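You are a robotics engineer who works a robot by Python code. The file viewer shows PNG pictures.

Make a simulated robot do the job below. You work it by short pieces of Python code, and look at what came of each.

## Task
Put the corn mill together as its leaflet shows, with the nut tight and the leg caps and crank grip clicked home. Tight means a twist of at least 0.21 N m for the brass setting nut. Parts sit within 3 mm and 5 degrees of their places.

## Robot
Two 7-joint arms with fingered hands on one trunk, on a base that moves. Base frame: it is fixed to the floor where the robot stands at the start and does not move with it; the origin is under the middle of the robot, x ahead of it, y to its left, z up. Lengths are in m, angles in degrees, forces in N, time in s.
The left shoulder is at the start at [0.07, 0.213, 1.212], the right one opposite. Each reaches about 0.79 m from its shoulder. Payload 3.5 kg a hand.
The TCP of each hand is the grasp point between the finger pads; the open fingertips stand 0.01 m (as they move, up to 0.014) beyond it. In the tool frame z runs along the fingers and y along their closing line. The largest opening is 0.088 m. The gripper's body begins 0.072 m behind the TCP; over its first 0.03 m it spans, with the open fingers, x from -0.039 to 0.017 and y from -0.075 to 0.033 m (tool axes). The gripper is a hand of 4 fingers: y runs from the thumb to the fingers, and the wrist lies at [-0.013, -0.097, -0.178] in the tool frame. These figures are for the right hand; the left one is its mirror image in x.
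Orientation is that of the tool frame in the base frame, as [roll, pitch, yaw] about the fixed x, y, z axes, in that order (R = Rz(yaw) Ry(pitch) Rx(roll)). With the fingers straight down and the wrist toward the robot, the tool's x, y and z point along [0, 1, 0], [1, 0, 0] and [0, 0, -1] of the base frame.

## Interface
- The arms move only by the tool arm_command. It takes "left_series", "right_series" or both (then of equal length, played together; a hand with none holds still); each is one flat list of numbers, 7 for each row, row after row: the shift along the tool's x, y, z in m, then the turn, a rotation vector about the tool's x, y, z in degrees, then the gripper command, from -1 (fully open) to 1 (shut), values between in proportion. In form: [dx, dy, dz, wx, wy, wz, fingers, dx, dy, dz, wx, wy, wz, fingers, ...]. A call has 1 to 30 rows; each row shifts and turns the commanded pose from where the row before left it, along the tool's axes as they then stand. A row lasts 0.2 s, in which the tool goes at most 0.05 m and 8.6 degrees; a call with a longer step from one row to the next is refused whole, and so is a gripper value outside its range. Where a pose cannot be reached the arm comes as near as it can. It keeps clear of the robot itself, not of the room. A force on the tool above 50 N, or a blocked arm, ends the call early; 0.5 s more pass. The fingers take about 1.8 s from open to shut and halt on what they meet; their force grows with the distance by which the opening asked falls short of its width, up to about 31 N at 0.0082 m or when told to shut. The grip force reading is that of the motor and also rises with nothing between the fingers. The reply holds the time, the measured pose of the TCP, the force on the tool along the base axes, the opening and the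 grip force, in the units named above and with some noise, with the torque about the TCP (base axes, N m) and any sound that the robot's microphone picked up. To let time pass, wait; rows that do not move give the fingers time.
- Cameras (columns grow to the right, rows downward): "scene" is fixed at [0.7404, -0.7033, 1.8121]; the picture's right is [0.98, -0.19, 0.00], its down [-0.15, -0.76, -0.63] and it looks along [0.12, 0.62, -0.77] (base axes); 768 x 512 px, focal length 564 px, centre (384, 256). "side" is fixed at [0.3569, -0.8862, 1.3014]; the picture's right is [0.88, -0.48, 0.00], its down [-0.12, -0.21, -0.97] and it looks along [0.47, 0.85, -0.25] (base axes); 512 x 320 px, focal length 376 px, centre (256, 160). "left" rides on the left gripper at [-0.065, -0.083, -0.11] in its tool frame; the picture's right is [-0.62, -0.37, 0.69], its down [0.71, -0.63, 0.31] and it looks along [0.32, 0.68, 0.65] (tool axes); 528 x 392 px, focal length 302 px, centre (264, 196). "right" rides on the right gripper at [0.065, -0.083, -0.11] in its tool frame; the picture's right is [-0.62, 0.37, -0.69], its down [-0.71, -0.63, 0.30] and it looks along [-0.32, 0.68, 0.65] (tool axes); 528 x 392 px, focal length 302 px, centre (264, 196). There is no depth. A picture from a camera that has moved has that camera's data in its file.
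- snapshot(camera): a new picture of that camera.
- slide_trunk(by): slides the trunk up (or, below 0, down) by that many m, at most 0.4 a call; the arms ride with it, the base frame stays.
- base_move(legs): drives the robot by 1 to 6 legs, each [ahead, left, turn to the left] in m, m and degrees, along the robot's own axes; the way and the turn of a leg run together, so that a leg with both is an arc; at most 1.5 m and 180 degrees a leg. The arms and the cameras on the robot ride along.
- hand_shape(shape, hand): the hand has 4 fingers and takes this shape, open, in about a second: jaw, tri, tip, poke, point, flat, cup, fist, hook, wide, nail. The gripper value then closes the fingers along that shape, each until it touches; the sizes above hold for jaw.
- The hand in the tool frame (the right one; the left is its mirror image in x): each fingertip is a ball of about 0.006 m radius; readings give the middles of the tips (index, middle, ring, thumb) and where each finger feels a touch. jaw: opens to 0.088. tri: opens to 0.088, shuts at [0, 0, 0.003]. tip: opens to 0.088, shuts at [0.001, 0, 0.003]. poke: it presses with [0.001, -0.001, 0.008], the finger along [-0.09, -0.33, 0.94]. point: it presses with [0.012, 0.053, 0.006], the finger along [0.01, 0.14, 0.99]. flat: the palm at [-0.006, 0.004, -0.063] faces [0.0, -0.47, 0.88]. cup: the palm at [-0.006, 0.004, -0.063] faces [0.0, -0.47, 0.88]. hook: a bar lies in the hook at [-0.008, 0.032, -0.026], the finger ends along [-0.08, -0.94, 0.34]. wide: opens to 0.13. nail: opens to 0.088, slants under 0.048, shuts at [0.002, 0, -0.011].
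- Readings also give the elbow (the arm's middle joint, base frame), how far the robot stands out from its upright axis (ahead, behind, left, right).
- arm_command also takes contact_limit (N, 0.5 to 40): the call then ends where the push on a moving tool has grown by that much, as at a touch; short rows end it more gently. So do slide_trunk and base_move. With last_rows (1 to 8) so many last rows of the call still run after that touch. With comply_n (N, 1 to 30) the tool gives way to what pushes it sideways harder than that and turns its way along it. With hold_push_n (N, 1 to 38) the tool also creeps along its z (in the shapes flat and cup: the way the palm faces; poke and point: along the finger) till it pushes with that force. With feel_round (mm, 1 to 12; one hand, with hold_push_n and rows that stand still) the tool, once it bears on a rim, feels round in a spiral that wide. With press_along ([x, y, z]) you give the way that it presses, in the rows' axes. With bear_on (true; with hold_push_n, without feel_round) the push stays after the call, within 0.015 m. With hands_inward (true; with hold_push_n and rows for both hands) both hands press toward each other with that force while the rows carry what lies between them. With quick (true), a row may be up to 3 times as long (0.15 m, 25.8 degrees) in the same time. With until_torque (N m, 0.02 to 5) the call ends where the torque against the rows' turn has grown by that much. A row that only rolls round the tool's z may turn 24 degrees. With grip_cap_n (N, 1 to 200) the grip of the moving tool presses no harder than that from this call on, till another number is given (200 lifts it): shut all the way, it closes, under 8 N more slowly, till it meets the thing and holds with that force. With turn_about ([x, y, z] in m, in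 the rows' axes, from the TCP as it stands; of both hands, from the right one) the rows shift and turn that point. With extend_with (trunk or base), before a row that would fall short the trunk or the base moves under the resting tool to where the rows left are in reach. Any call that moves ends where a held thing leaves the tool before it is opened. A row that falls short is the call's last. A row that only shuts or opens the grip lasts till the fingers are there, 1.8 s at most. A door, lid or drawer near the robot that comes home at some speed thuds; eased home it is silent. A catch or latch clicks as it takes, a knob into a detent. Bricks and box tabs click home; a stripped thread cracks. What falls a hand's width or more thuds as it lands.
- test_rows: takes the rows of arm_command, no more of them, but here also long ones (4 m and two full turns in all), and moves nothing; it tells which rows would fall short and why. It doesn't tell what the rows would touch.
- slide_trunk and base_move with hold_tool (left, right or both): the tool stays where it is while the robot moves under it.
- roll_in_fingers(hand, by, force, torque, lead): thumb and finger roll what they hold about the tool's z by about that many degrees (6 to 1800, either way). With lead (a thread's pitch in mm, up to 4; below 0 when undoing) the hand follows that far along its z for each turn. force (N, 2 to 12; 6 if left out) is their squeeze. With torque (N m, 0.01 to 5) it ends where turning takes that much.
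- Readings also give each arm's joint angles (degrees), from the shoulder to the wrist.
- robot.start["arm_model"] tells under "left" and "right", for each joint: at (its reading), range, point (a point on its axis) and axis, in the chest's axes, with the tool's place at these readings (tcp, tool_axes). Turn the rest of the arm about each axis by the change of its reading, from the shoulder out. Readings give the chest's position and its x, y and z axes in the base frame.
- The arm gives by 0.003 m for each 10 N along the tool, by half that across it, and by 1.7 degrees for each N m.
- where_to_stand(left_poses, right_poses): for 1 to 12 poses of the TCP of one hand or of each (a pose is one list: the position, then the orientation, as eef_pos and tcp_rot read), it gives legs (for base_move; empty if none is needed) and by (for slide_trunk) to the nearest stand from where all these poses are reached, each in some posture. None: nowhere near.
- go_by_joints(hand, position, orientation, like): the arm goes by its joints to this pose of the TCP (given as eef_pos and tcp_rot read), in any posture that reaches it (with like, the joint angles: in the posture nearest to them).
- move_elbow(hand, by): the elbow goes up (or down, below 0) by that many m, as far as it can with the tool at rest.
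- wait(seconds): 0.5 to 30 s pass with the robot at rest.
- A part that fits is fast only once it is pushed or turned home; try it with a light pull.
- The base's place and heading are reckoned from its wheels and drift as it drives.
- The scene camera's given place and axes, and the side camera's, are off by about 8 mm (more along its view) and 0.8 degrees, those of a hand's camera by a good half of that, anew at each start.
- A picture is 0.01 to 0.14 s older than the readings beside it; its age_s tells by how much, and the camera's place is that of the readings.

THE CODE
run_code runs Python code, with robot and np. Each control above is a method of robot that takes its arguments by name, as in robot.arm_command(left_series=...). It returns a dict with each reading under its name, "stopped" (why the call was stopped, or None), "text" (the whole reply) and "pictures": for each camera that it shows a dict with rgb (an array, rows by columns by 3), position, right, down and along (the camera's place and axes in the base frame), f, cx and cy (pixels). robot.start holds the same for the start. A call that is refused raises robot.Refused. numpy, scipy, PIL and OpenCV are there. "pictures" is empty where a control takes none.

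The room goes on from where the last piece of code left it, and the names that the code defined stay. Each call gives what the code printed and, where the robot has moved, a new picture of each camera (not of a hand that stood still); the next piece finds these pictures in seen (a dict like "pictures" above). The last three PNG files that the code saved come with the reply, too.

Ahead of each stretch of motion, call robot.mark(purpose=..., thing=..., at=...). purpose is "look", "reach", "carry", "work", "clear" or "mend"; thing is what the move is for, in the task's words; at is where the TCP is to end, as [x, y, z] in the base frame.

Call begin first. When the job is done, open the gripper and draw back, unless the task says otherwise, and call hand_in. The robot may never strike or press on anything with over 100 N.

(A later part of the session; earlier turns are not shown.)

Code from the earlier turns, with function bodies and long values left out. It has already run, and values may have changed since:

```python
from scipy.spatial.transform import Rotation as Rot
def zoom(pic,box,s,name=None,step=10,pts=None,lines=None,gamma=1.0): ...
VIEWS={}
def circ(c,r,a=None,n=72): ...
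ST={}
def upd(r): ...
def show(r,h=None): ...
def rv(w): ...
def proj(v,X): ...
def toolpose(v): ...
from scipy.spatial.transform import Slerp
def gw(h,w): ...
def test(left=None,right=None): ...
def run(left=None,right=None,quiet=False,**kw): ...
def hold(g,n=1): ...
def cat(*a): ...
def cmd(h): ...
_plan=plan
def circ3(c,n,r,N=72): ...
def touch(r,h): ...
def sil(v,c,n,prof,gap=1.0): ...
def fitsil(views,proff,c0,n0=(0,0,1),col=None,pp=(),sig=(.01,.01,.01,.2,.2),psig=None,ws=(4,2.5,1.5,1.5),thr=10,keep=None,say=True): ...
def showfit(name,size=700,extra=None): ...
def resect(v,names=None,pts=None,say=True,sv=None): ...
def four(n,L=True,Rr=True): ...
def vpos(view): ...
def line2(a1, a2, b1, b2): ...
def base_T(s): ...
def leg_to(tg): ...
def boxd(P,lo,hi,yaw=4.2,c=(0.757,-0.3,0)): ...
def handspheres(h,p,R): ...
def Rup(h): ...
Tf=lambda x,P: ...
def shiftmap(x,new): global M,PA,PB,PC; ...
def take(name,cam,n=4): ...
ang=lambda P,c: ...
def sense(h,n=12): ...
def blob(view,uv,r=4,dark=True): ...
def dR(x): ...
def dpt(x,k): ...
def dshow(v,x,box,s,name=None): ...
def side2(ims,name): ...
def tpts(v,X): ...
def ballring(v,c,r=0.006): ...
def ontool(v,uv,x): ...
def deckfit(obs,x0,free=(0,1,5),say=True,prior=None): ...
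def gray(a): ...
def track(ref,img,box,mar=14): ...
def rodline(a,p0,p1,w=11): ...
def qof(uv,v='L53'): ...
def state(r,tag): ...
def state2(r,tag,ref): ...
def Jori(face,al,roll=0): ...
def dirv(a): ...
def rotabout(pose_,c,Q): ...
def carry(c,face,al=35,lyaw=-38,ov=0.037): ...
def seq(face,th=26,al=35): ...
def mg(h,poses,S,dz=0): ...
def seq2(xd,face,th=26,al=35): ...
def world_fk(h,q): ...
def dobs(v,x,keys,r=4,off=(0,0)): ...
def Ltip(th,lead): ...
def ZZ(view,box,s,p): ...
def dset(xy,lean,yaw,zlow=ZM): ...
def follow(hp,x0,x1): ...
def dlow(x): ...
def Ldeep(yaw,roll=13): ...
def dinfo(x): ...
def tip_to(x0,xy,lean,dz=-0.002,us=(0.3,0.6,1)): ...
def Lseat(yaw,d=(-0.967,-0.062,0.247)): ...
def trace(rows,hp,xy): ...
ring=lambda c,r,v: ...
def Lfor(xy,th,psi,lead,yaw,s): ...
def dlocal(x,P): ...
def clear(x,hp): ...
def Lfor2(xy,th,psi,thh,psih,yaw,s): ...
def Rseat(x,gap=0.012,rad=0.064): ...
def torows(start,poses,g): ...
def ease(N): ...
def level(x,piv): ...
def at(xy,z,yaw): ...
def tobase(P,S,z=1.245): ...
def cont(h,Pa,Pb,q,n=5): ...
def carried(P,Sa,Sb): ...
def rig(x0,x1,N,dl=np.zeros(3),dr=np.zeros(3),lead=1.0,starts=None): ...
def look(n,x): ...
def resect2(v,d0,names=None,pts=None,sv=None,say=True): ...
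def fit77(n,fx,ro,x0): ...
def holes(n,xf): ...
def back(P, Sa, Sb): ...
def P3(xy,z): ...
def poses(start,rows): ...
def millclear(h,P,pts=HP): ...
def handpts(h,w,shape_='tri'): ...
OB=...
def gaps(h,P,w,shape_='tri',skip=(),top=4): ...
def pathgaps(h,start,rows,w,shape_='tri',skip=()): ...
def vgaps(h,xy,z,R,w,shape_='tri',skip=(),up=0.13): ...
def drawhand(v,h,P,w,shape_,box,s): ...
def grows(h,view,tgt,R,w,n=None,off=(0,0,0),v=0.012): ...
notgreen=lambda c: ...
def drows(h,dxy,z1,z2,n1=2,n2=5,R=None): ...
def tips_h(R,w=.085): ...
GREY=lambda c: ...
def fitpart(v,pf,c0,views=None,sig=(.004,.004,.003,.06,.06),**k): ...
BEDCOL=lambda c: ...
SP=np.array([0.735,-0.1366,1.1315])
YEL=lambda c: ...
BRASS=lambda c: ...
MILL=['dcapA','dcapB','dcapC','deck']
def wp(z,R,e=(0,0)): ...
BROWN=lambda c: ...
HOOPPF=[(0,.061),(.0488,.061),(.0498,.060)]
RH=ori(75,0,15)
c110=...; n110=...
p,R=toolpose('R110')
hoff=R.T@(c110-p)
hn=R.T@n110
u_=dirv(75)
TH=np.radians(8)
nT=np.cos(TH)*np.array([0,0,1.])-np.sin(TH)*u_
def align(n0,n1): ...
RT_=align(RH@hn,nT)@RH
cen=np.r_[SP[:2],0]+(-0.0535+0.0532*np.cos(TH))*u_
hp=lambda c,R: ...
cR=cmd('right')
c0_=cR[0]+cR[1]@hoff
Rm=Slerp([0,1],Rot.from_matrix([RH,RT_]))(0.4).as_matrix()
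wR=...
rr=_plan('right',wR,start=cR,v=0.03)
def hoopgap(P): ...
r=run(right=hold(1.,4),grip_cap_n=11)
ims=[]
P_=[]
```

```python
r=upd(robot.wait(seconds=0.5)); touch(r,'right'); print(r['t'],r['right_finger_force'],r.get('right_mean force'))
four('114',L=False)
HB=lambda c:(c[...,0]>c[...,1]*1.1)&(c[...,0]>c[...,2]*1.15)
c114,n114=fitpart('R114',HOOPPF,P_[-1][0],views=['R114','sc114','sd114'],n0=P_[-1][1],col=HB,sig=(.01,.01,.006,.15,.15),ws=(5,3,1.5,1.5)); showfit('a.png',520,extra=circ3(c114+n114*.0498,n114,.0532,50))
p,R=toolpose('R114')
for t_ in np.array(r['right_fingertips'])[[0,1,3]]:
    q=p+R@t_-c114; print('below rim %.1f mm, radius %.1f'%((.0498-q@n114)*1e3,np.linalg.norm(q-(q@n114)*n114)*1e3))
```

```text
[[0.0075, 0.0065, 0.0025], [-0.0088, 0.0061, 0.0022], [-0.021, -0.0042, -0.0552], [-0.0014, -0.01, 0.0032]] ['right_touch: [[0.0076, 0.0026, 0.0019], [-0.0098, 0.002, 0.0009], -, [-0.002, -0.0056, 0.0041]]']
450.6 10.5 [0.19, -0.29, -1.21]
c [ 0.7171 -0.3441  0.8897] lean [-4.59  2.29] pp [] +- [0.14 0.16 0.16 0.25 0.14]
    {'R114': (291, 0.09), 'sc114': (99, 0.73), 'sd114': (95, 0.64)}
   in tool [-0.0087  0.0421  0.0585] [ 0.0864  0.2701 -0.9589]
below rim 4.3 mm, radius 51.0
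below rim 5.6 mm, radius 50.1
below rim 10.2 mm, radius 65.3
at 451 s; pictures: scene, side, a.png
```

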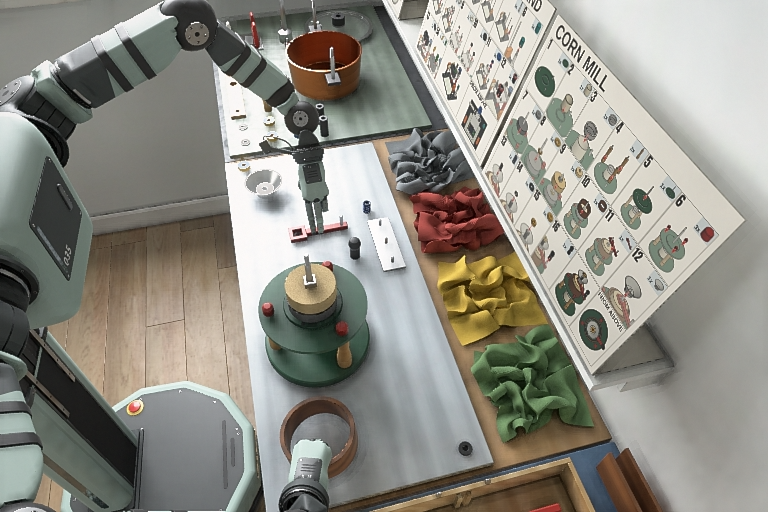

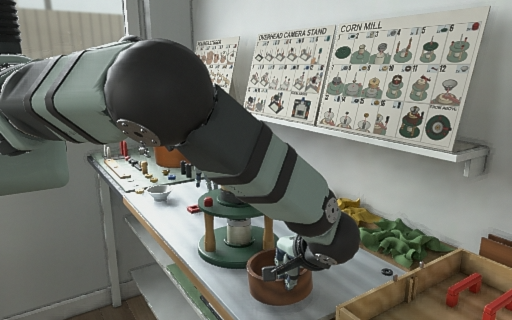

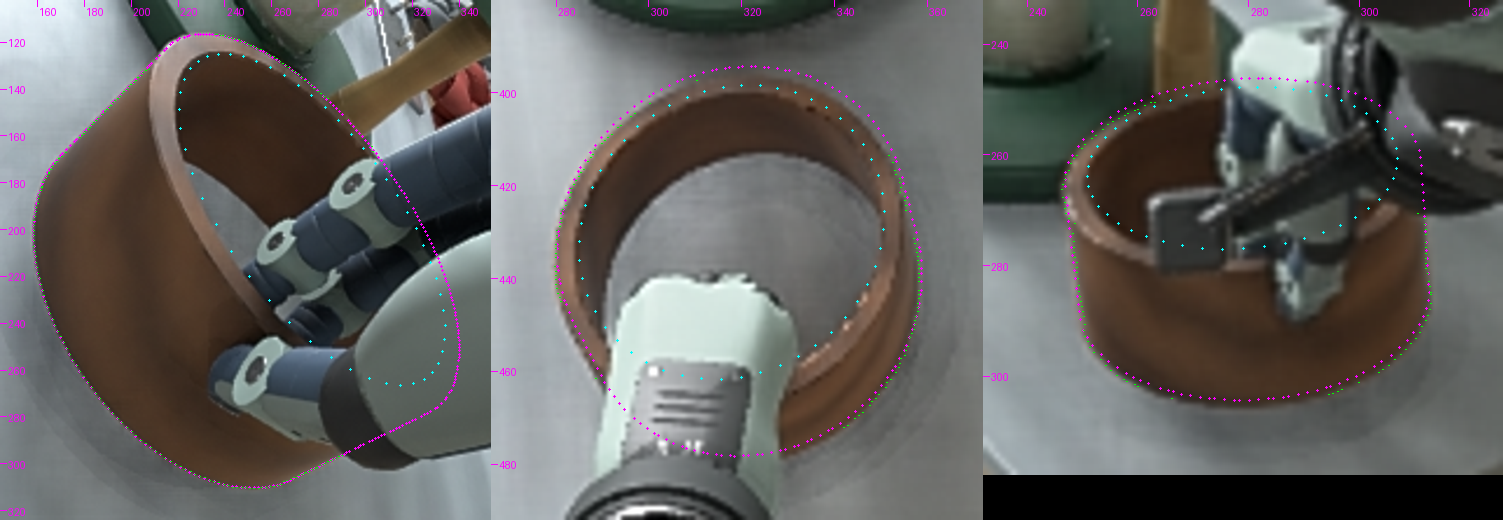

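```python
hoff=R.T@(c114-p); hn=R.T@n114
RL=align(RH@hn,np.array([0,0,1.]))@RH; u_=RL@(hoff-np.array([-0.0007,0,0.003])); u_[2]=0; u_/=np.linalg.norm(u_); print(np.degrees(np.arctan2(u_[1],u_[0])))
nT=np.cos(TH)*np.array([0,0,1.])-np.sin(TH)*u_; RT_=align(np.array([0,0,1.]),nT)@RL; cen=np.r_[SP[:2],0]+(-0.0535+0.0532*np.cos(TH))*u_
cR=cmd('right'); c0_=cR[0]+cR[1]@hoff; Rm=Slerp([0,1],Rot.from_matrix([RL,RT_]))(0.4).as_matrix()
wR=[hp(P3(c0_+[0.001,0.004,0],1.0),RL),hp(P3((0.724,-0.265),1.135),Rm),hp(P3((0.73,-0.185),1.162),Rm),hp(P3(cen-0.005*u_,1.135),RT_),hp(P3(cen,1.07),RT_)]
rr=_plan('right',wR,start=cR,v=0.021); print(len(rr),pathgaps('right',cR,rr,.008),[hoopgap(P) for P in poses(cR,rr)]); t=test(right=rr)
robot.mark(purpose='carry',thing='hoop',at=[float(v) for v in wR[-1][0]])
r=run(right=rr); touch(r,'right')
four('115',L=False); p,R=toolpose('R115')
c115,n115=fitpart('R115',HOOPPF,p+R@hoff,views=['R115'],n0=R@hn,col=HB,sig=(.01,.01,.006,.15,.15),ws=(8,5,3,1.5,1.5))
cs,ns,_=fitsil(['sc115','sd115'],HOOPPF,c115,n115,col=lambda c:HB(c)&(c[...,0]>c[...,1]*1.22),sig=(.01,.01,.006,.05,.05)); showfit('a.png',600); print(cen,nT,n115,ns)
```

```text
70.52217924118416
24 [(33, 'spindle', 23), (46, 'run', 23), (49, 'runboss', 23), (61, 'mat', 0), (76, 'bed', 23)] [64, 55, 49, 49, 48, 47, 49, 58, 72, 76, 74, 77, 69, 55, 40, 31, 32, 33, 38, 42, 44, 33, 17, 11]
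TEST every row is in reach
right fingertips at the last pose, as now bent (base frame): [[0.708, -0.187, 1.107], [0.724, -0.192, 1.107], [0.731, -0.227, 1.154], [0.713, -0.204, 1.1]]
t 458.5 stopped None
  > right joints allow a turn about the tool's z of: [290.0, -140.0]
  right [0.7122, -0.1949, 1.1078] [156.0, -4.5, 165.6] F [-0.5, 0.0, -1.9] T [-0.07, 0.02, 0.01] w 0.0034 g 10.9 q [129.8, 59.0, 39.4, 113.4, 5.6, -32.1, -89.1] el [0.4713, -0.5222, 1.3343]
   cam-tcp [ 0.7137 -0.195   1.1056] [156.11  -4.45 165.61]
[[0.0075, 0.0065, 0.0025], [-0.0073, 0.0065, 0.0036], [-0.021, -0.0042, -0.0552], [-0.0016, -0.0105, 0.0027]] ['right_touch: [[0.0075, 0.0024, 0.002], [-0.0076, 0.0021, 0.0007], -, [-0.0019, -0.0058, 0.004]]']
c [ 0.7302 -0.1358  1.0674] lean [-2.21 -6.45] pp [] +- [0.16 0.42 0.27 0.28 0.3 ]
    {'R115': (164, 0.08)}
   in tool [-0.0043  0.0409  0.0596] [ 0.0865  0.2921 -0.9525]
c [ 0.7281 -0.1371  1.0661] lean [-1.17 -5.36] pp [] +- [0.62 0.87 0.58 0.99 0.47]
    {'sc115': (26, 0.15), 'sd115': (77, 0.13)}
[ 0.7347 -0.1374  0.    ] [-0.0464 -0.1312  0.9903] [-0.0383 -0.1123  0.9929] [-0.0204 -0.0935  0.9954]
at 459 s; pictures: scene, right, side, a.png
```

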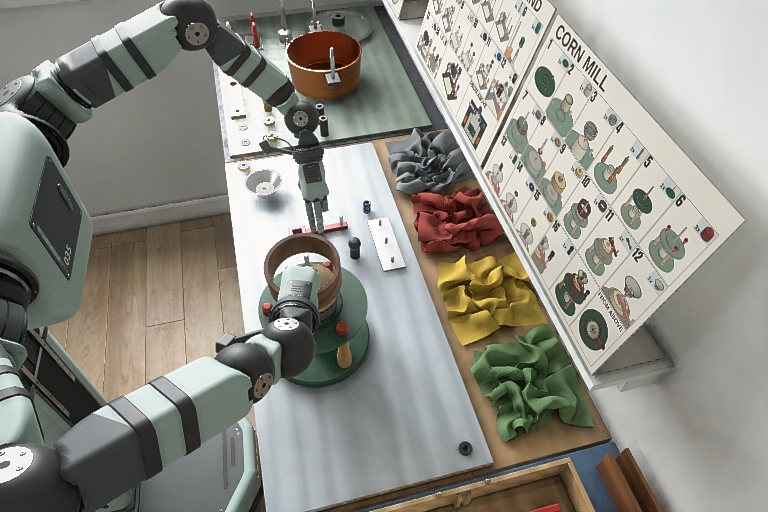

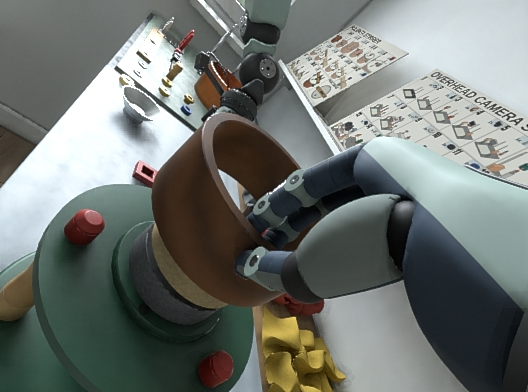

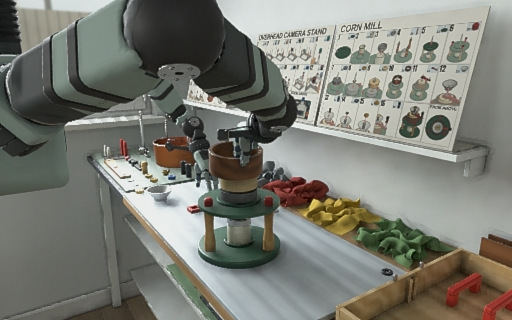

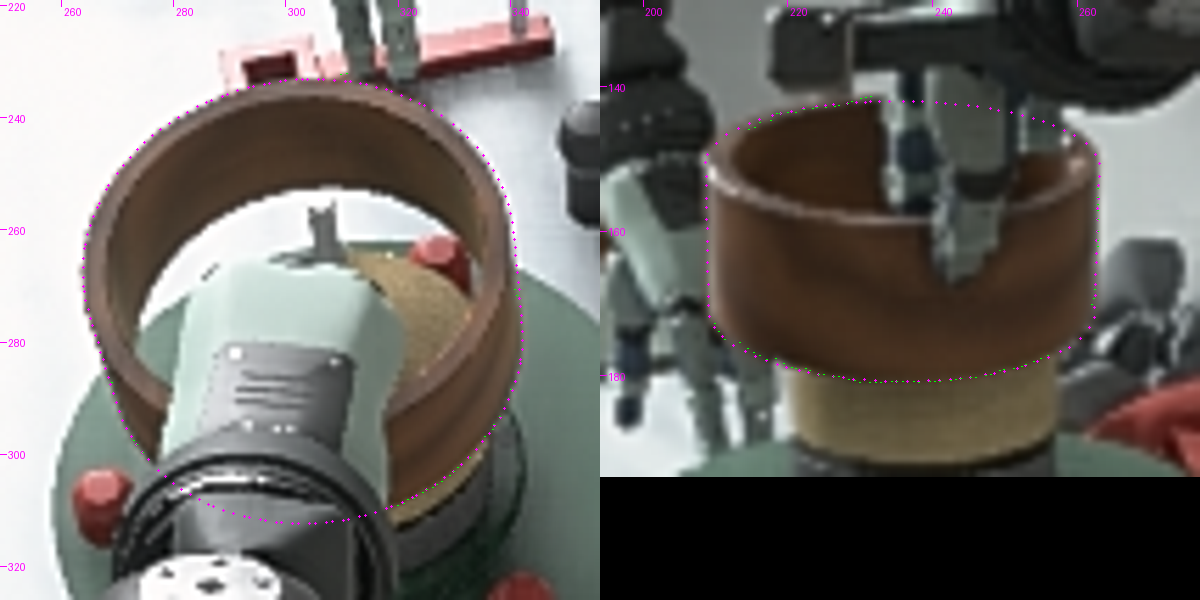

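```python
def hoopfit(n,c,nn):
    resect('R'+n,MILL)
    c,nn,_=fitsil(['R'+n],HOOPPF,c,nn,col=HB,sig=(.01,.01,.006,.15,.15),ws=(6,3,1.5,1.5),say=False); print('hand',c,nn)
    c2,n2,_=fitsil(['sc'+n,'sd'+n],HOOPPF,c,nn,sig=(.01,.01,.006,.05,.05),col=lambda q:(q[...,0]>q[...,1]*1.06)&(q[...,1]<q[...,2]*1.7)&(q[...,0]>q[...,2]*1.1)&(q[...,0]<q[...,1]*1.9)&~((q[...,0]<q[...,1]*1.25)&(q[...,1]>q[...,2]*1.3))); showfit('a.png',600); print('fixed',c2,n2)
    nm=(nn+n2)/2; return (c+c2)/2,nm/np.linalg.norm(nm)
cm,nm=hoopfit('115',c115,n115)
def hoopmove(cm,nm,TH,near,z,zs):
    cR=cmd('right'); pv=vpos(LASTV); f=cm-pv; pin_=pv+cR[1]@np.array([0,0,.003])
    u=cm-pin_; u[2]=0; u/=np.linalg.norm(u); nT=np.cos(TH)*np.array([0,0,1.])-np.sin(TH)*u; Q=align(nm,nT)
    cen=np.r_[SP[:2],0]+(-near+0.0532*np.cos(TH))*u; print('u',np.degrees(np.arctan2(u[1],u[0])),'cen',cen,'shift',(cen-cm)[:2]*1e3)
    return cR,[(cR[0]+f-Q@f+np.array([cen[0]-cm[0],cen[1]-cm[1],zz-cm[2]]),Q@cR[1]) for zz in(zs,z)],u
LASTV='R115'; cR,W,u_=hoopmove(cm,nm,np.radians(7.7),0.0535,1.017,1.052)
rr=_plan('right',W,start=cR,n=9); print(pathgaps('right',cR,rr,.008))
robot.mark(purpose='carry',thing='hoop',at=[float(v) for v in W[-1][0]])
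r=run(right=rr,contact_limit=4); touch(r,'right')
four('116',L=False); cm,nm=hoopfit('116',P3(SP,1.017),np.cos(TH)*np.array([0,0,1.])-np.sin(TH)*u_)
```

```text
R115 dv [-0.6  0.3 -1.3] [-0.05 -0.09  0.12] {'dcapB': (82, 0.15), 'dcapC': (92, 0.34), 'deck': (40, 0.37)}
hand [ 0.7294 -0.1353  1.066 ] [-0.0394 -0.1123  0.9929]
c [ 0.728  -0.1376  1.0663] lean [-1.92 -5.28] pp [] +- [0.28 0.46 0.41 0.53 0.41]
    {'sc115': (151, 0.18), 'sd115': (103, 0.13)}
fixed [ 0.728  -0.1376  1.0663] [-0.0334 -0.092   0.9952]
u 74.74447059238774 cen [ 0.7348 -0.1374  0.    ] shift [ 6.0888 -0.9237]
[(4, 'run', 8), (29, 'bed', 8), (29, 'runboss', 8), (32, 'spindle', 1), (45, 'boss', 8)]
t 463.9 stopped None
  > right joints allow a turn about the tool's z of: [300.0, -140.0]
  right [0.7198, -0.197, 1.0563] [155.0, -4.9, 165.9] F [-0.5, -0.7, -1.0] T [-0.09, 0.01, 0.0] w 0.0039 g 11.3 q [121.0, 57.3, 37.6, 110.2, -0.8, -30.8, -93.8] el [0.4886, -0.5182, 1.3165]
   cam-tcp [ 0.719  -0.1972  1.0565] [155.01  -4.88 165.67]
[[0.0075, 0.0065, 0.0025], [-0.0073, 0.0065, 0.0036], [-0.021, -0.0042, -0.0552], [-0.0011, -0.0099, 0.0022]] ['right_touch: [[0.0075, 0.0029, 0.0011], [-0.0075, 0.0024, 0.0018], -, [-0.0009, -0.0062, 0.0038]]']
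R116 dv [ 0.   1.  -1.3] [ 0.04  0.1  -0.08] {'dcapB': (43, 0.15), 'dcapC': (88, 0.31), 'deck': (94, 0.16)}
hand [ 0.736  -0.1367  1.0178] [-0.0188 -0.1306  0.9913]
c [ 0.7374 -0.1395  1.0159] lean [-0.27 -5.65] pp [] +- [0.35 0.58 0.72 0.67 0.67]
    {'sc116': (160, 0.18), 'sd116': (79, 0.26)}
fixed [ 0.7374 -0.1395  1.0159] [-0.0048 -0.0985  0.9951]
at 464 s; pictures: scene, right, side, a.png
```

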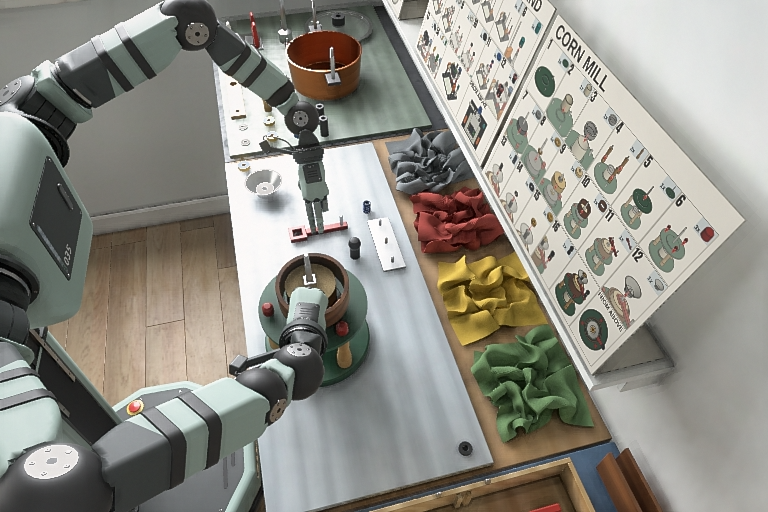

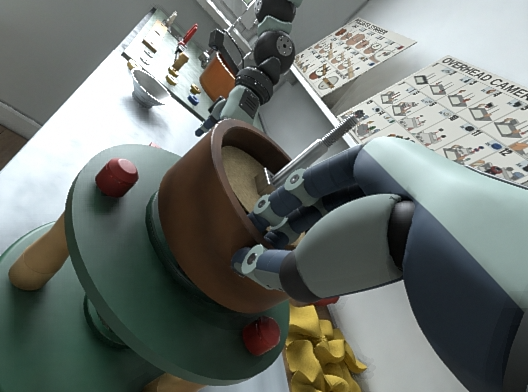

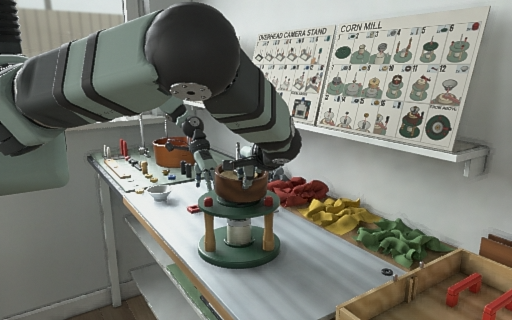

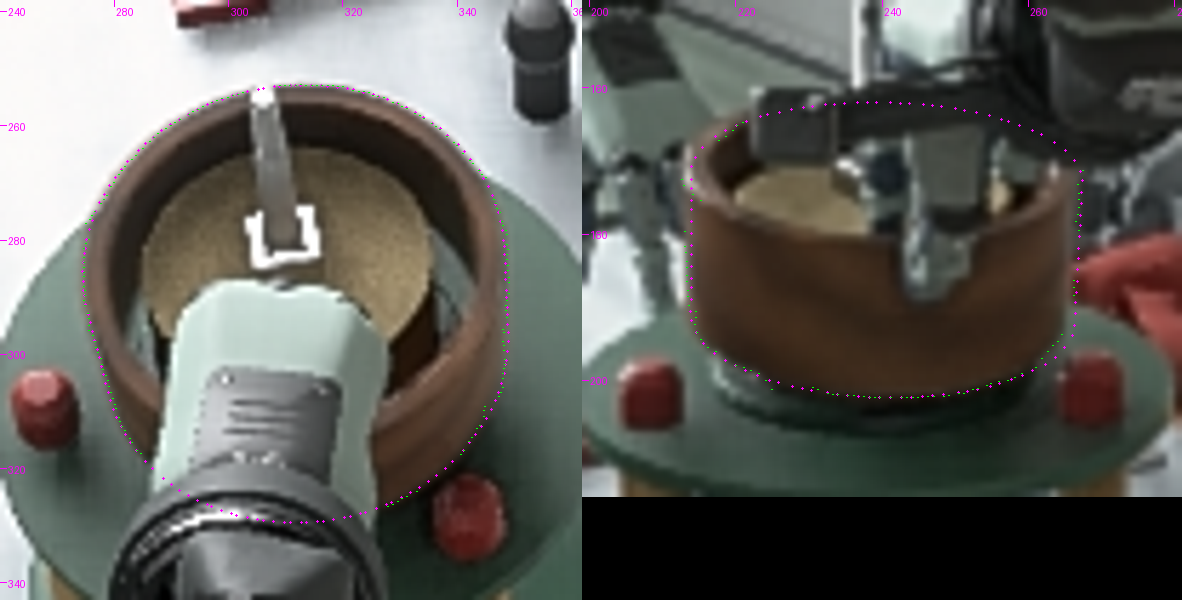

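```python
rr=drows('right',(-0.0013,-0.0002),0.002,0.016,n1=1,n2=5)
robot.mark(purpose='carry',thing='hoop',at=[float(v) for v in cmd('right')[0]+[-0.0013,0,-0.016]])
r=run(right=rr,contact_limit=3); touch(r,'right')
four('117',L=False); cm,nm=hoopfit('117',P3(SP,1.003),nm)
zoom(VIEWS['R117'],(110,100,360,350),3.6,'b.png')
```

```text
t 468.2 stopped None
  > right joints allow a turn about the tool's z of: [300.0, -140.0]
  right [0.717, -0.198, 1.0412] [154.9, -4.8, 165.9] F [0.5, -0.2, 1.1] T [-0.07, -0.01, -0.04] w 0.004 g 11.3 q [117.4, 57.6, 39.1, 109.7, -0.7, -29.9, -96.0] el [0.4905, -0.5172, 1.3048]
   cam-tcp [ 0.7156 -0.1974  1.0408] [155.01  -4.78 165.75]
[[0.0067, 0.007, 0.0037], [-0.0062, 0.0047, 0.0025], [-0.021, -0.0042, -0.0552], [-0.0002, -0.0098, 0.0027]] ['right_touch: [[0.0082, 0.0029, 0.0022], [-0.0072, 0.0025, 0.0012], -, [-0.0019, -0.0062, 0.0043]]']
R117 dv [ 1.7  1.4 -1.4] [ 0.05  0.12 -0.14] {'dcapB': (44, 0.16), 'dcapC': (87, 0.49), 'deck': (122, 0.12)}
hand [ 0.7387 -0.1382  1.0025] [-0.0444 -0.1247  0.9912]
c [ 0.7372 -0.1411  1.0023] lean [-2.19 -5.44] pp [] +- [0.39 0.59 0.79 0.69 0.83]
    {'sc117': (158, 0.15), 'sd117': (70, 0.31)}
fixed [ 0.7372 -0.1411  1.0023] [-0.038  -0.0947  0.9948]
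at 469 s; pictures: scene, right, side, a.png, b.png
```

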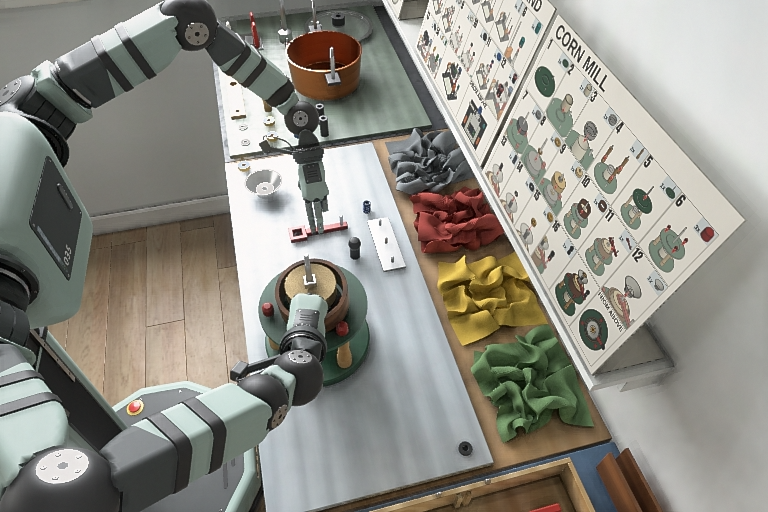

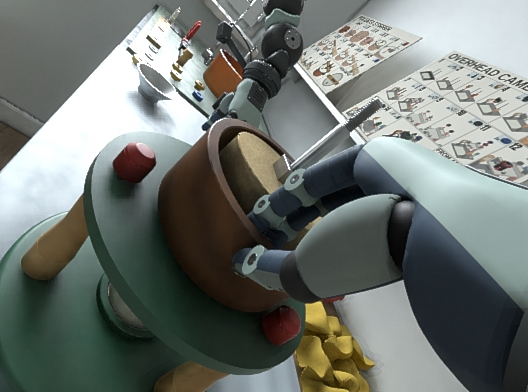

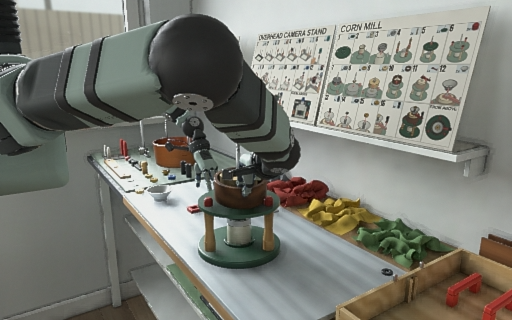

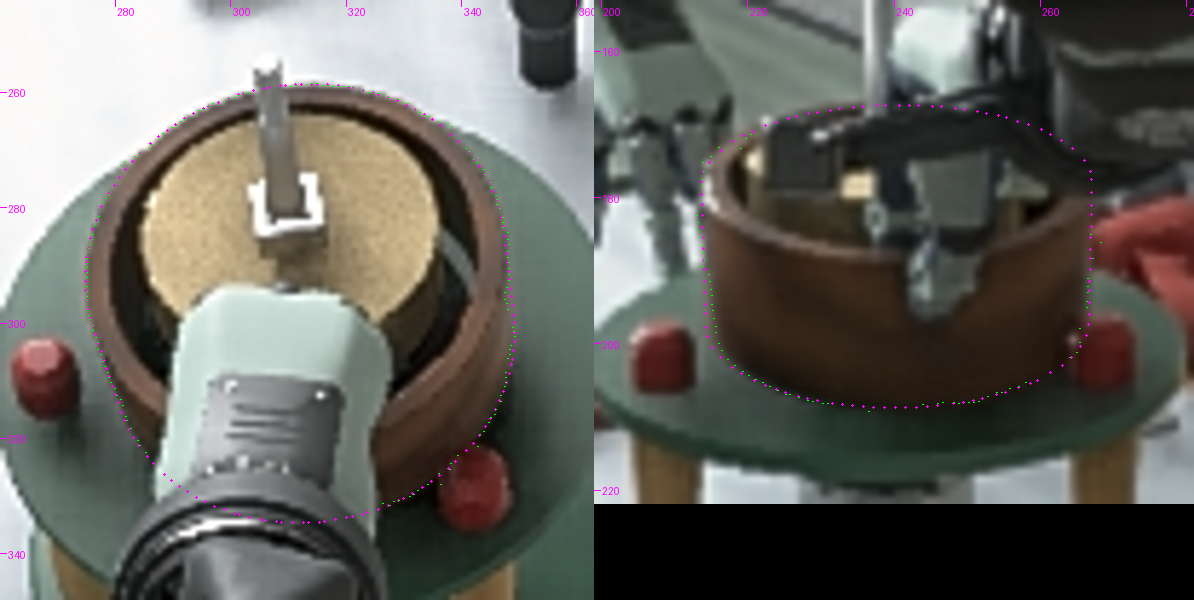

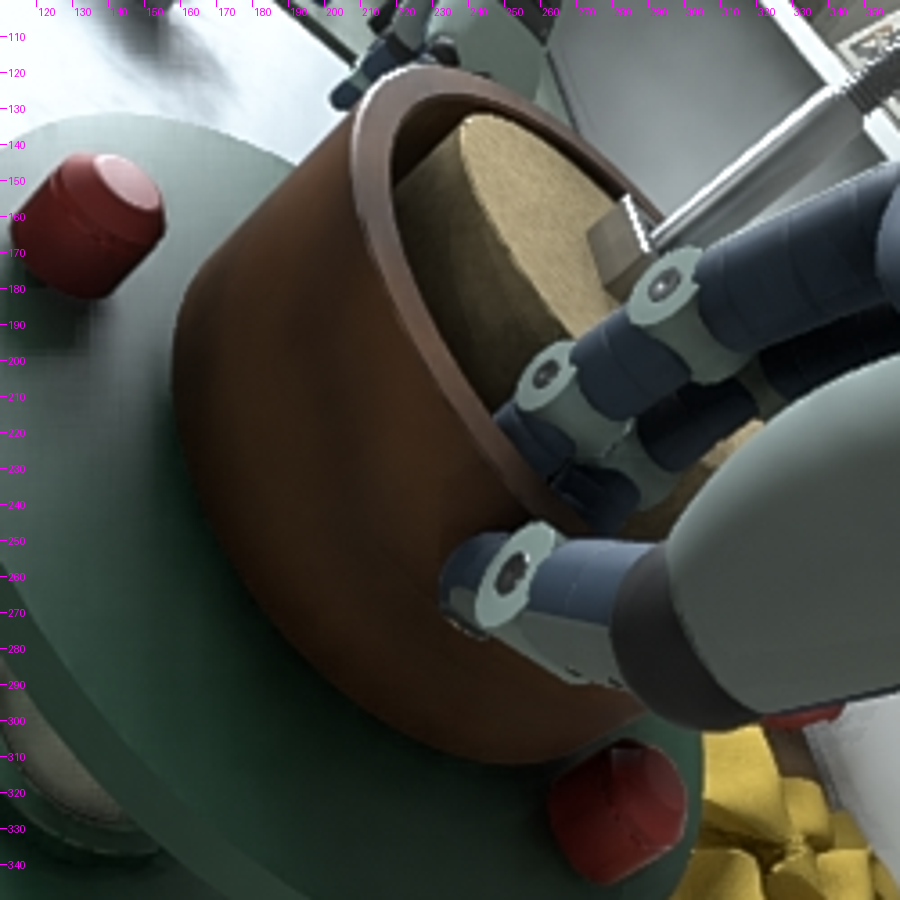

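```python
cR=cmd('right'); a=cR[0]+[-0.001,0.0007,0.0012]; b_=cR[0]+[-0.0024,0.0026,0.0008]
rr=cat(_plan('right',[(a,None)],start=cR,n=1,ease=False),_plan('right',[(b_,None)],start=(a,cR[1]),n=2,ease=False),hold(1.,2))
robot.mark(purpose='carry',thing='hoop',at=[float(v) for v in b_])
r=run(right=rr); touch(r,'right'); print(r.get('right_mean force'))
four('118',L=False); cm,nm=hoopfit('118',P3(SP,1.003),nm)
side2([zoom(VIEWS['sc118'],(265,245,360,335),8,lines=[proj('sc118',circ(P3(SP,1.002),.052,n=90))])],'b.png')
```

```text
t 472.0 stopped None
  > right joints allow a turn about the tool's z of: [300.0, -140.0]
  right [0.7165, -0.1954, 1.0421] [154.9, -4.9, 165.8] F [0.2, -0.7, 0.1] T [-0.05, -0.02, -0.02] w 0.0034 g 11.5 q [117.6, 57.7, 39.0, 110.4, -0.6, -29.3, -95.9] el [0.4903, -0.5188, 1.3075]
   cam-tcp [ 0.7145 -0.194   1.0397] [155.05  -4.84 165.68]
[[0.0052, 0.0048, 0.0034], [-0.0072, 0.0049, 0.0006], [-0.021, -0.0042, -0.0552], [-0.0006, -0.0074, 0.0021]] ['right_touch: [[0.0058, 0.0036, 0.0015], [-0.0072, 0.0022, 0.0007], -, [-0.0021, -0.0058, 0.0038]]']
[-0.5, -0.08, -1.17]
R118 dv [ 0.8 -0.  -0.4] [ 0.04  0.08 -0.14] {'dcapB': (49, 0.4), 'dcapC': (88, 0.35), 'deck': (115, 0.14)}
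hand [ 0.7355 -0.1382  0.9978] [-0.0263 -0.0526  0.9983]
c [ 0.7338 -0.1407  0.9982] lean [-1.44 -2.31] pp [] +- [0.34 0.62 0.82 0.65 0.74]
    {'sc118': (150, 0.2), 'sd118': (74, 0.37)}
fixed [ 0.7338 -0.1407  0.9982] [-0.0251 -0.0403  0.9989]
at 473 s; pictures: scene, side, a.png, b.png
```

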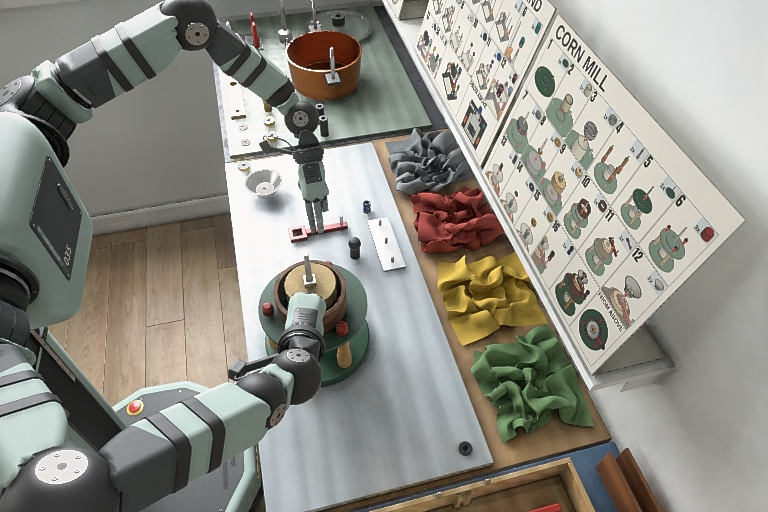

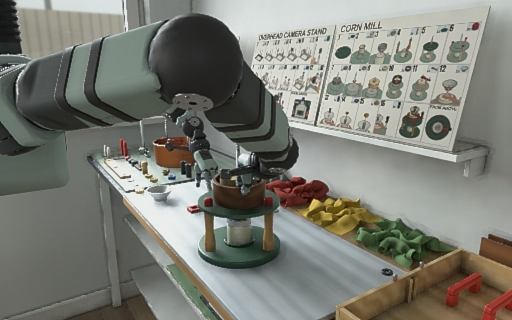

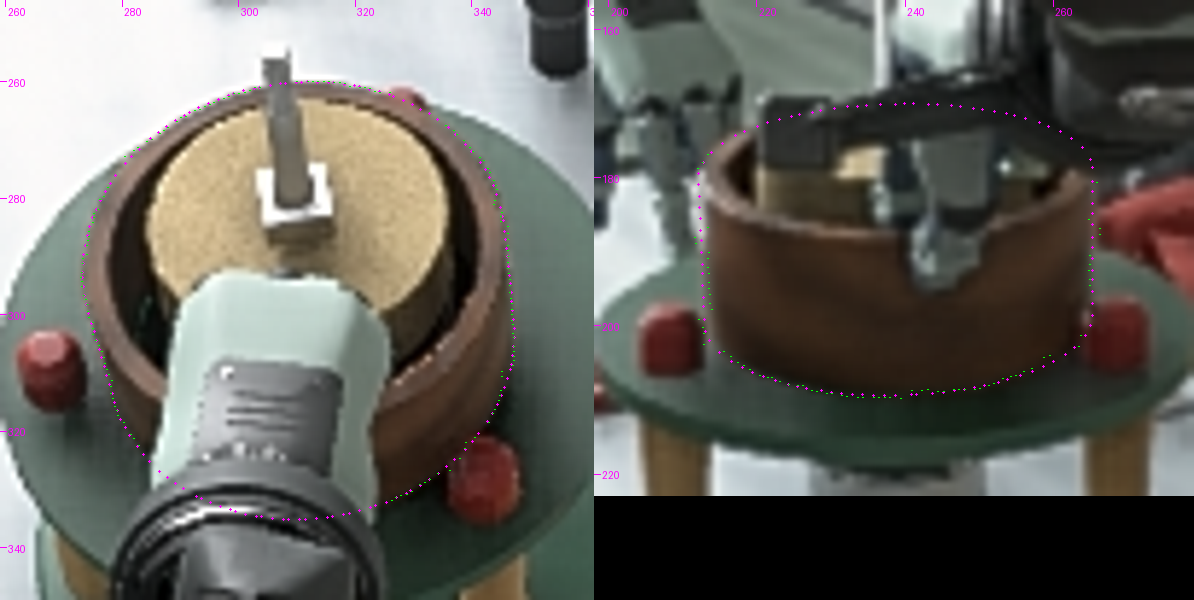

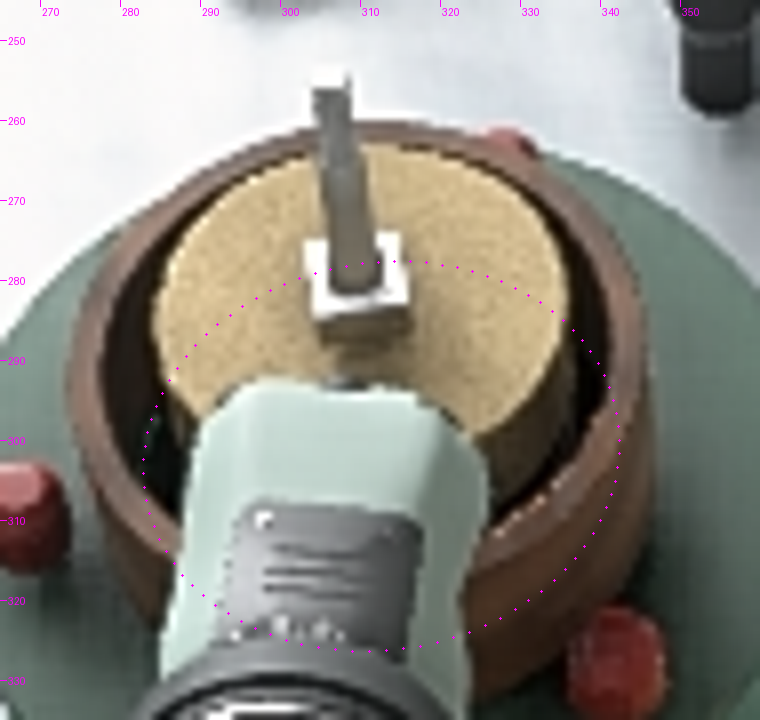

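```python
cR=cmd('right'); u_=dirv(73); a=cR[0]-0.002*u_; b_=a+[0,0,0.014]-0.001*u_; c_=b_+[0,0,0.008]-0.022*u_
r0=_plan('right',[(a,None)],start=cR,n=2,ease=False); r1=_plan('right',[(b_,None),(c_,None)],start=(a,cR[1]),n=5)
rr=cat(r0,r1); rr[:,6]=gw('right',.012)
robot.mark(purpose='clear',thing='hoop',at=[float(v) for v in c_])
r=run(right=rr); touch(r,'right')
four('119',L=False); cm,nm=hoopfit('119',P3(SP,0.997),np.array([0,-.02,1]))
zoom(VIEWS['sc119'],(265,245,360,335),8,'b.png')
```

```text
t 478.0 stopped None
  > right joints allow a turn about the tool's z of: [300.0, -140.0]
  right [0.7092, -0.2195, 1.0643] [154.9, -4.9, 165.9] F [0.3, 0.1, 0.2] T [-0.01, 0.02, -0.03] w 0.0124 g 0.0 q [123.9, 62.1, 37.0, 111.4, 3.2, -33.5, -96.3] el [0.468, -0.5338, 1.3118]
   cam-tcp [ 0.7103 -0.2189  1.061 ] [154.96  -4.83 165.74]
[[0.0074, 0.0116, 0.0031], [-0.007, 0.0119, 0.0024], [-0.0211, -0.0059, -0.0471], [-0.0008, -0.0113, 0.0019]] []
R119 dv [-0.9  1.1 -0.5] [-0.    0.03  0.04] {'dcapB': (64, 0.37), 'dcapC': (88, 0.23), 'deck': (109, 0.17)}
hand [ 0.7356 -0.1388  0.9974] [-0.0102 -0.0575  0.9983]
c [ 0.734  -0.141   0.9978] lean [-0.11 -2.68] pp [] +- [0.38 0.57 0.65 0.69 0.59]
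    {'sc119': (147, 0.15), 'sd119': (87, 0.4)}
fixed [ 0.734  -0.141   0.9978] [-0.002  -0.0468  0.9989]
at 479 s; pictures: scene, right, side, a.png, b.png
```

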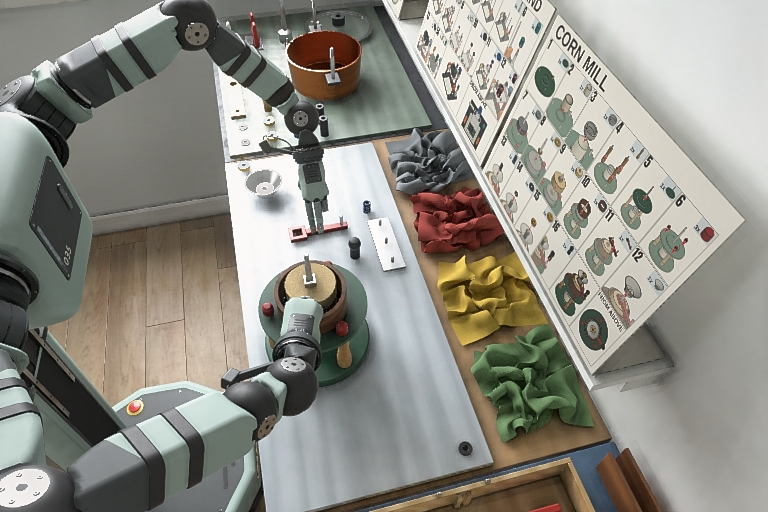

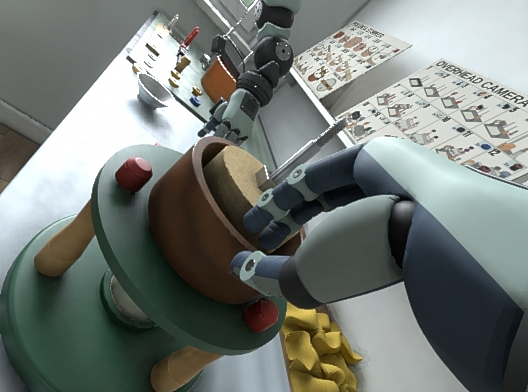

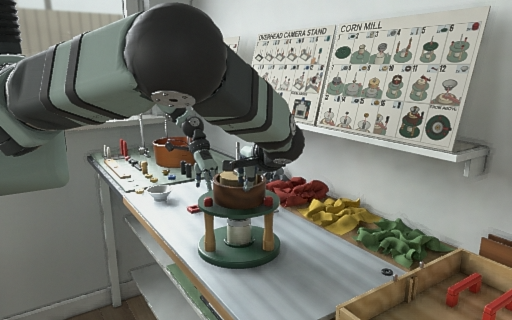

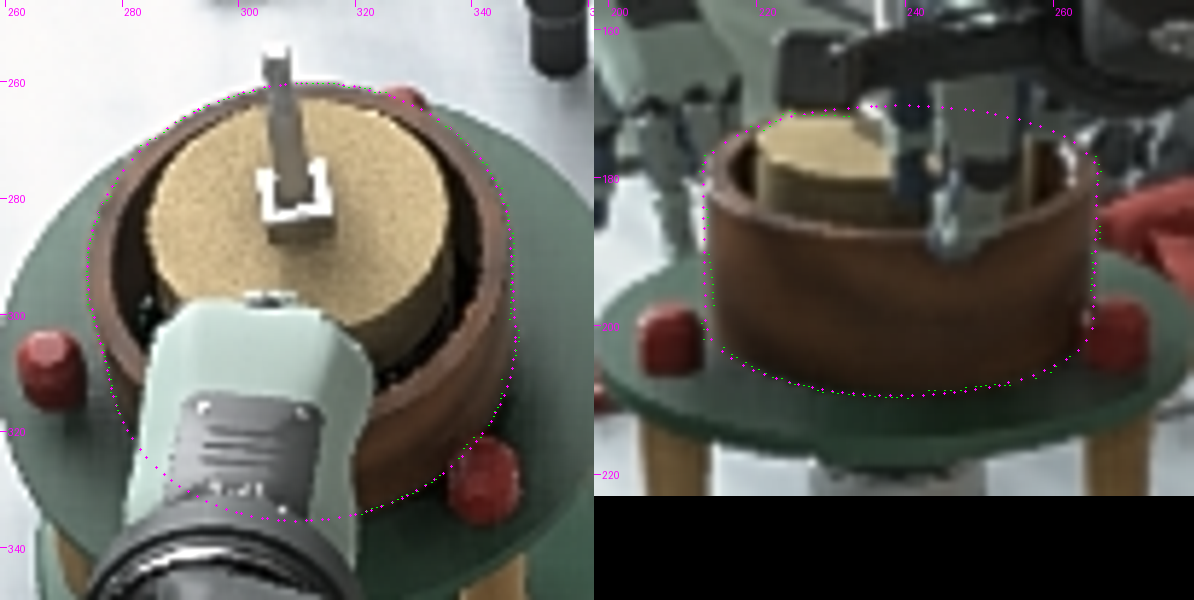

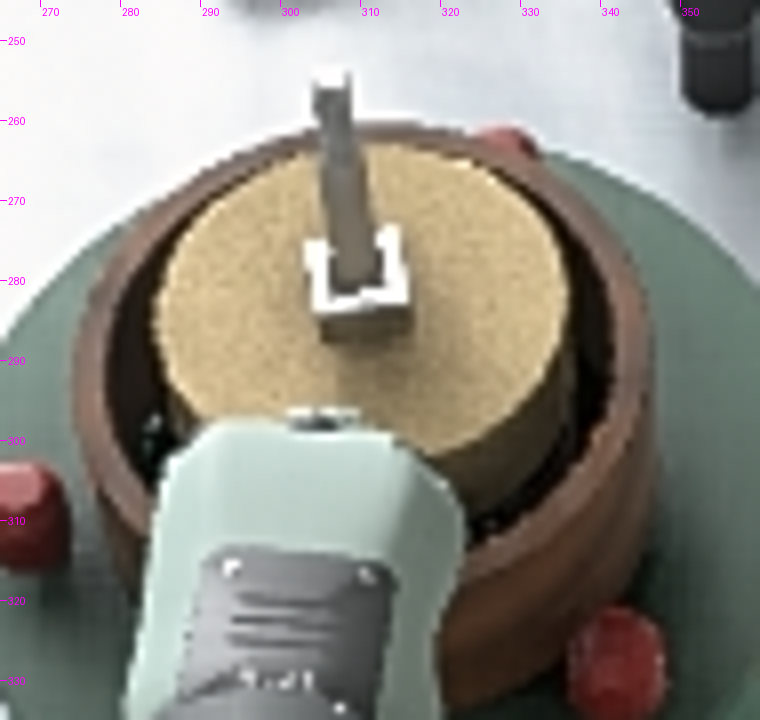

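```python
cR=cmd('right'); a=P3(np.r_[SP[:2],0]-0.099*dirv(82),1.021); b_=a+0.019*dirv(84)
mid=P3(a+0.002*dirv(255),1.048)
r1=_plan('right',[(mid,None),(a,None)],start=cR,n=5)
robot.mark(purpose='mend',thing='hoop',at=[float(v) for v in b_])
OB['hoop']=(np.array([0.7345,-0.142]),.061,.995,1.047); print(pathgaps('right',cR,r1,.012))
r=run(right=r1)
r=run(right=_plan('right',[(b_,None)],start=(a,cR[1]),n=8,ease=False),contact_limit=3); touch(r,'right')
four('120',L=False); cm,nm=hoopfit('120',P3(SP,0.9955),np.array([0,0,1.]))
zoom(VIEWS['sc120'],(265,245,360,335),8,'b.png')
```

```text
[(8, 'hoop', 4), (16, 'deck', 4), (29, 'run', 4), (35, 'boss', 4), (35, 'capC', 4)]
t 482.0 stopped None
  > right joints allow a turn about the tool's z of: [310.0, -140.0]
  right [0.7236, -0.2351, 1.0203] [154.9, -4.9, 165.9] F [-0.5, -0.1, 0.7] T [0.03, 0.01, 0.0] w 0.0124 g 0.0 q [116.3, 59.8, 35.8, 104.9, -2.2, -35.7, -99.7] el [0.4852, -0.5245, 1.2958]
   cam-tcp [ 0.7215 -0.2339  1.0205] [154.88  -4.84 165.81]
t 484.0 stopped None
  > right joints allow a turn about the tool's z of: [310.0, -140.0]
  right [0.7257, -0.2182, 1.0222] [154.7, -4.8, 165.7] F [0.7, -1.8, 1.0] T [0.08, 0.03, -0.03] w 0.0125 g 0.1 q [115.1, 57.8, 37.0, 105.8, -3.2, -33.1, -98.2] el [0.4934, -0.5184, 1.2986]
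   cam-tcp [ 0.7239 -0.2166  1.0207] [154.79  -4.82 165.72]
[[0.0074, 0.0116, 0.0031], [-0.0072, 0.0102, 0.0024], [-0.0211, -0.0059, -0.0471], [-0.0008, -0.0113, 0.0019]] ['right_touch: [-, [-0.0071, 0.0345, -0.011], -, -]']
R120 dv [-0.2 -0.8 -0.5] [-0.06  0.03  0.01] {'dcapB': (62, 0.27), 'deck': (94, 0.1)}
hand [ 0.7367 -0.1314  0.9937] [-0.0005 -0.0109  0.9999]
c [ 0.7356 -0.1358  0.9957] lean [-0.68 -0.5 ] pp [] +- [0.33 0.63 0.67 0.65 0.76]
    {'sc120': (152, 0.22), 'sd120': (59, 0.42)}
fixed [ 0.7356 -0.1358  0.9957] [-0.0119 -0.0087  0.9999]
at 485 s; pictures: scene, right, side, a.png, b.png
```

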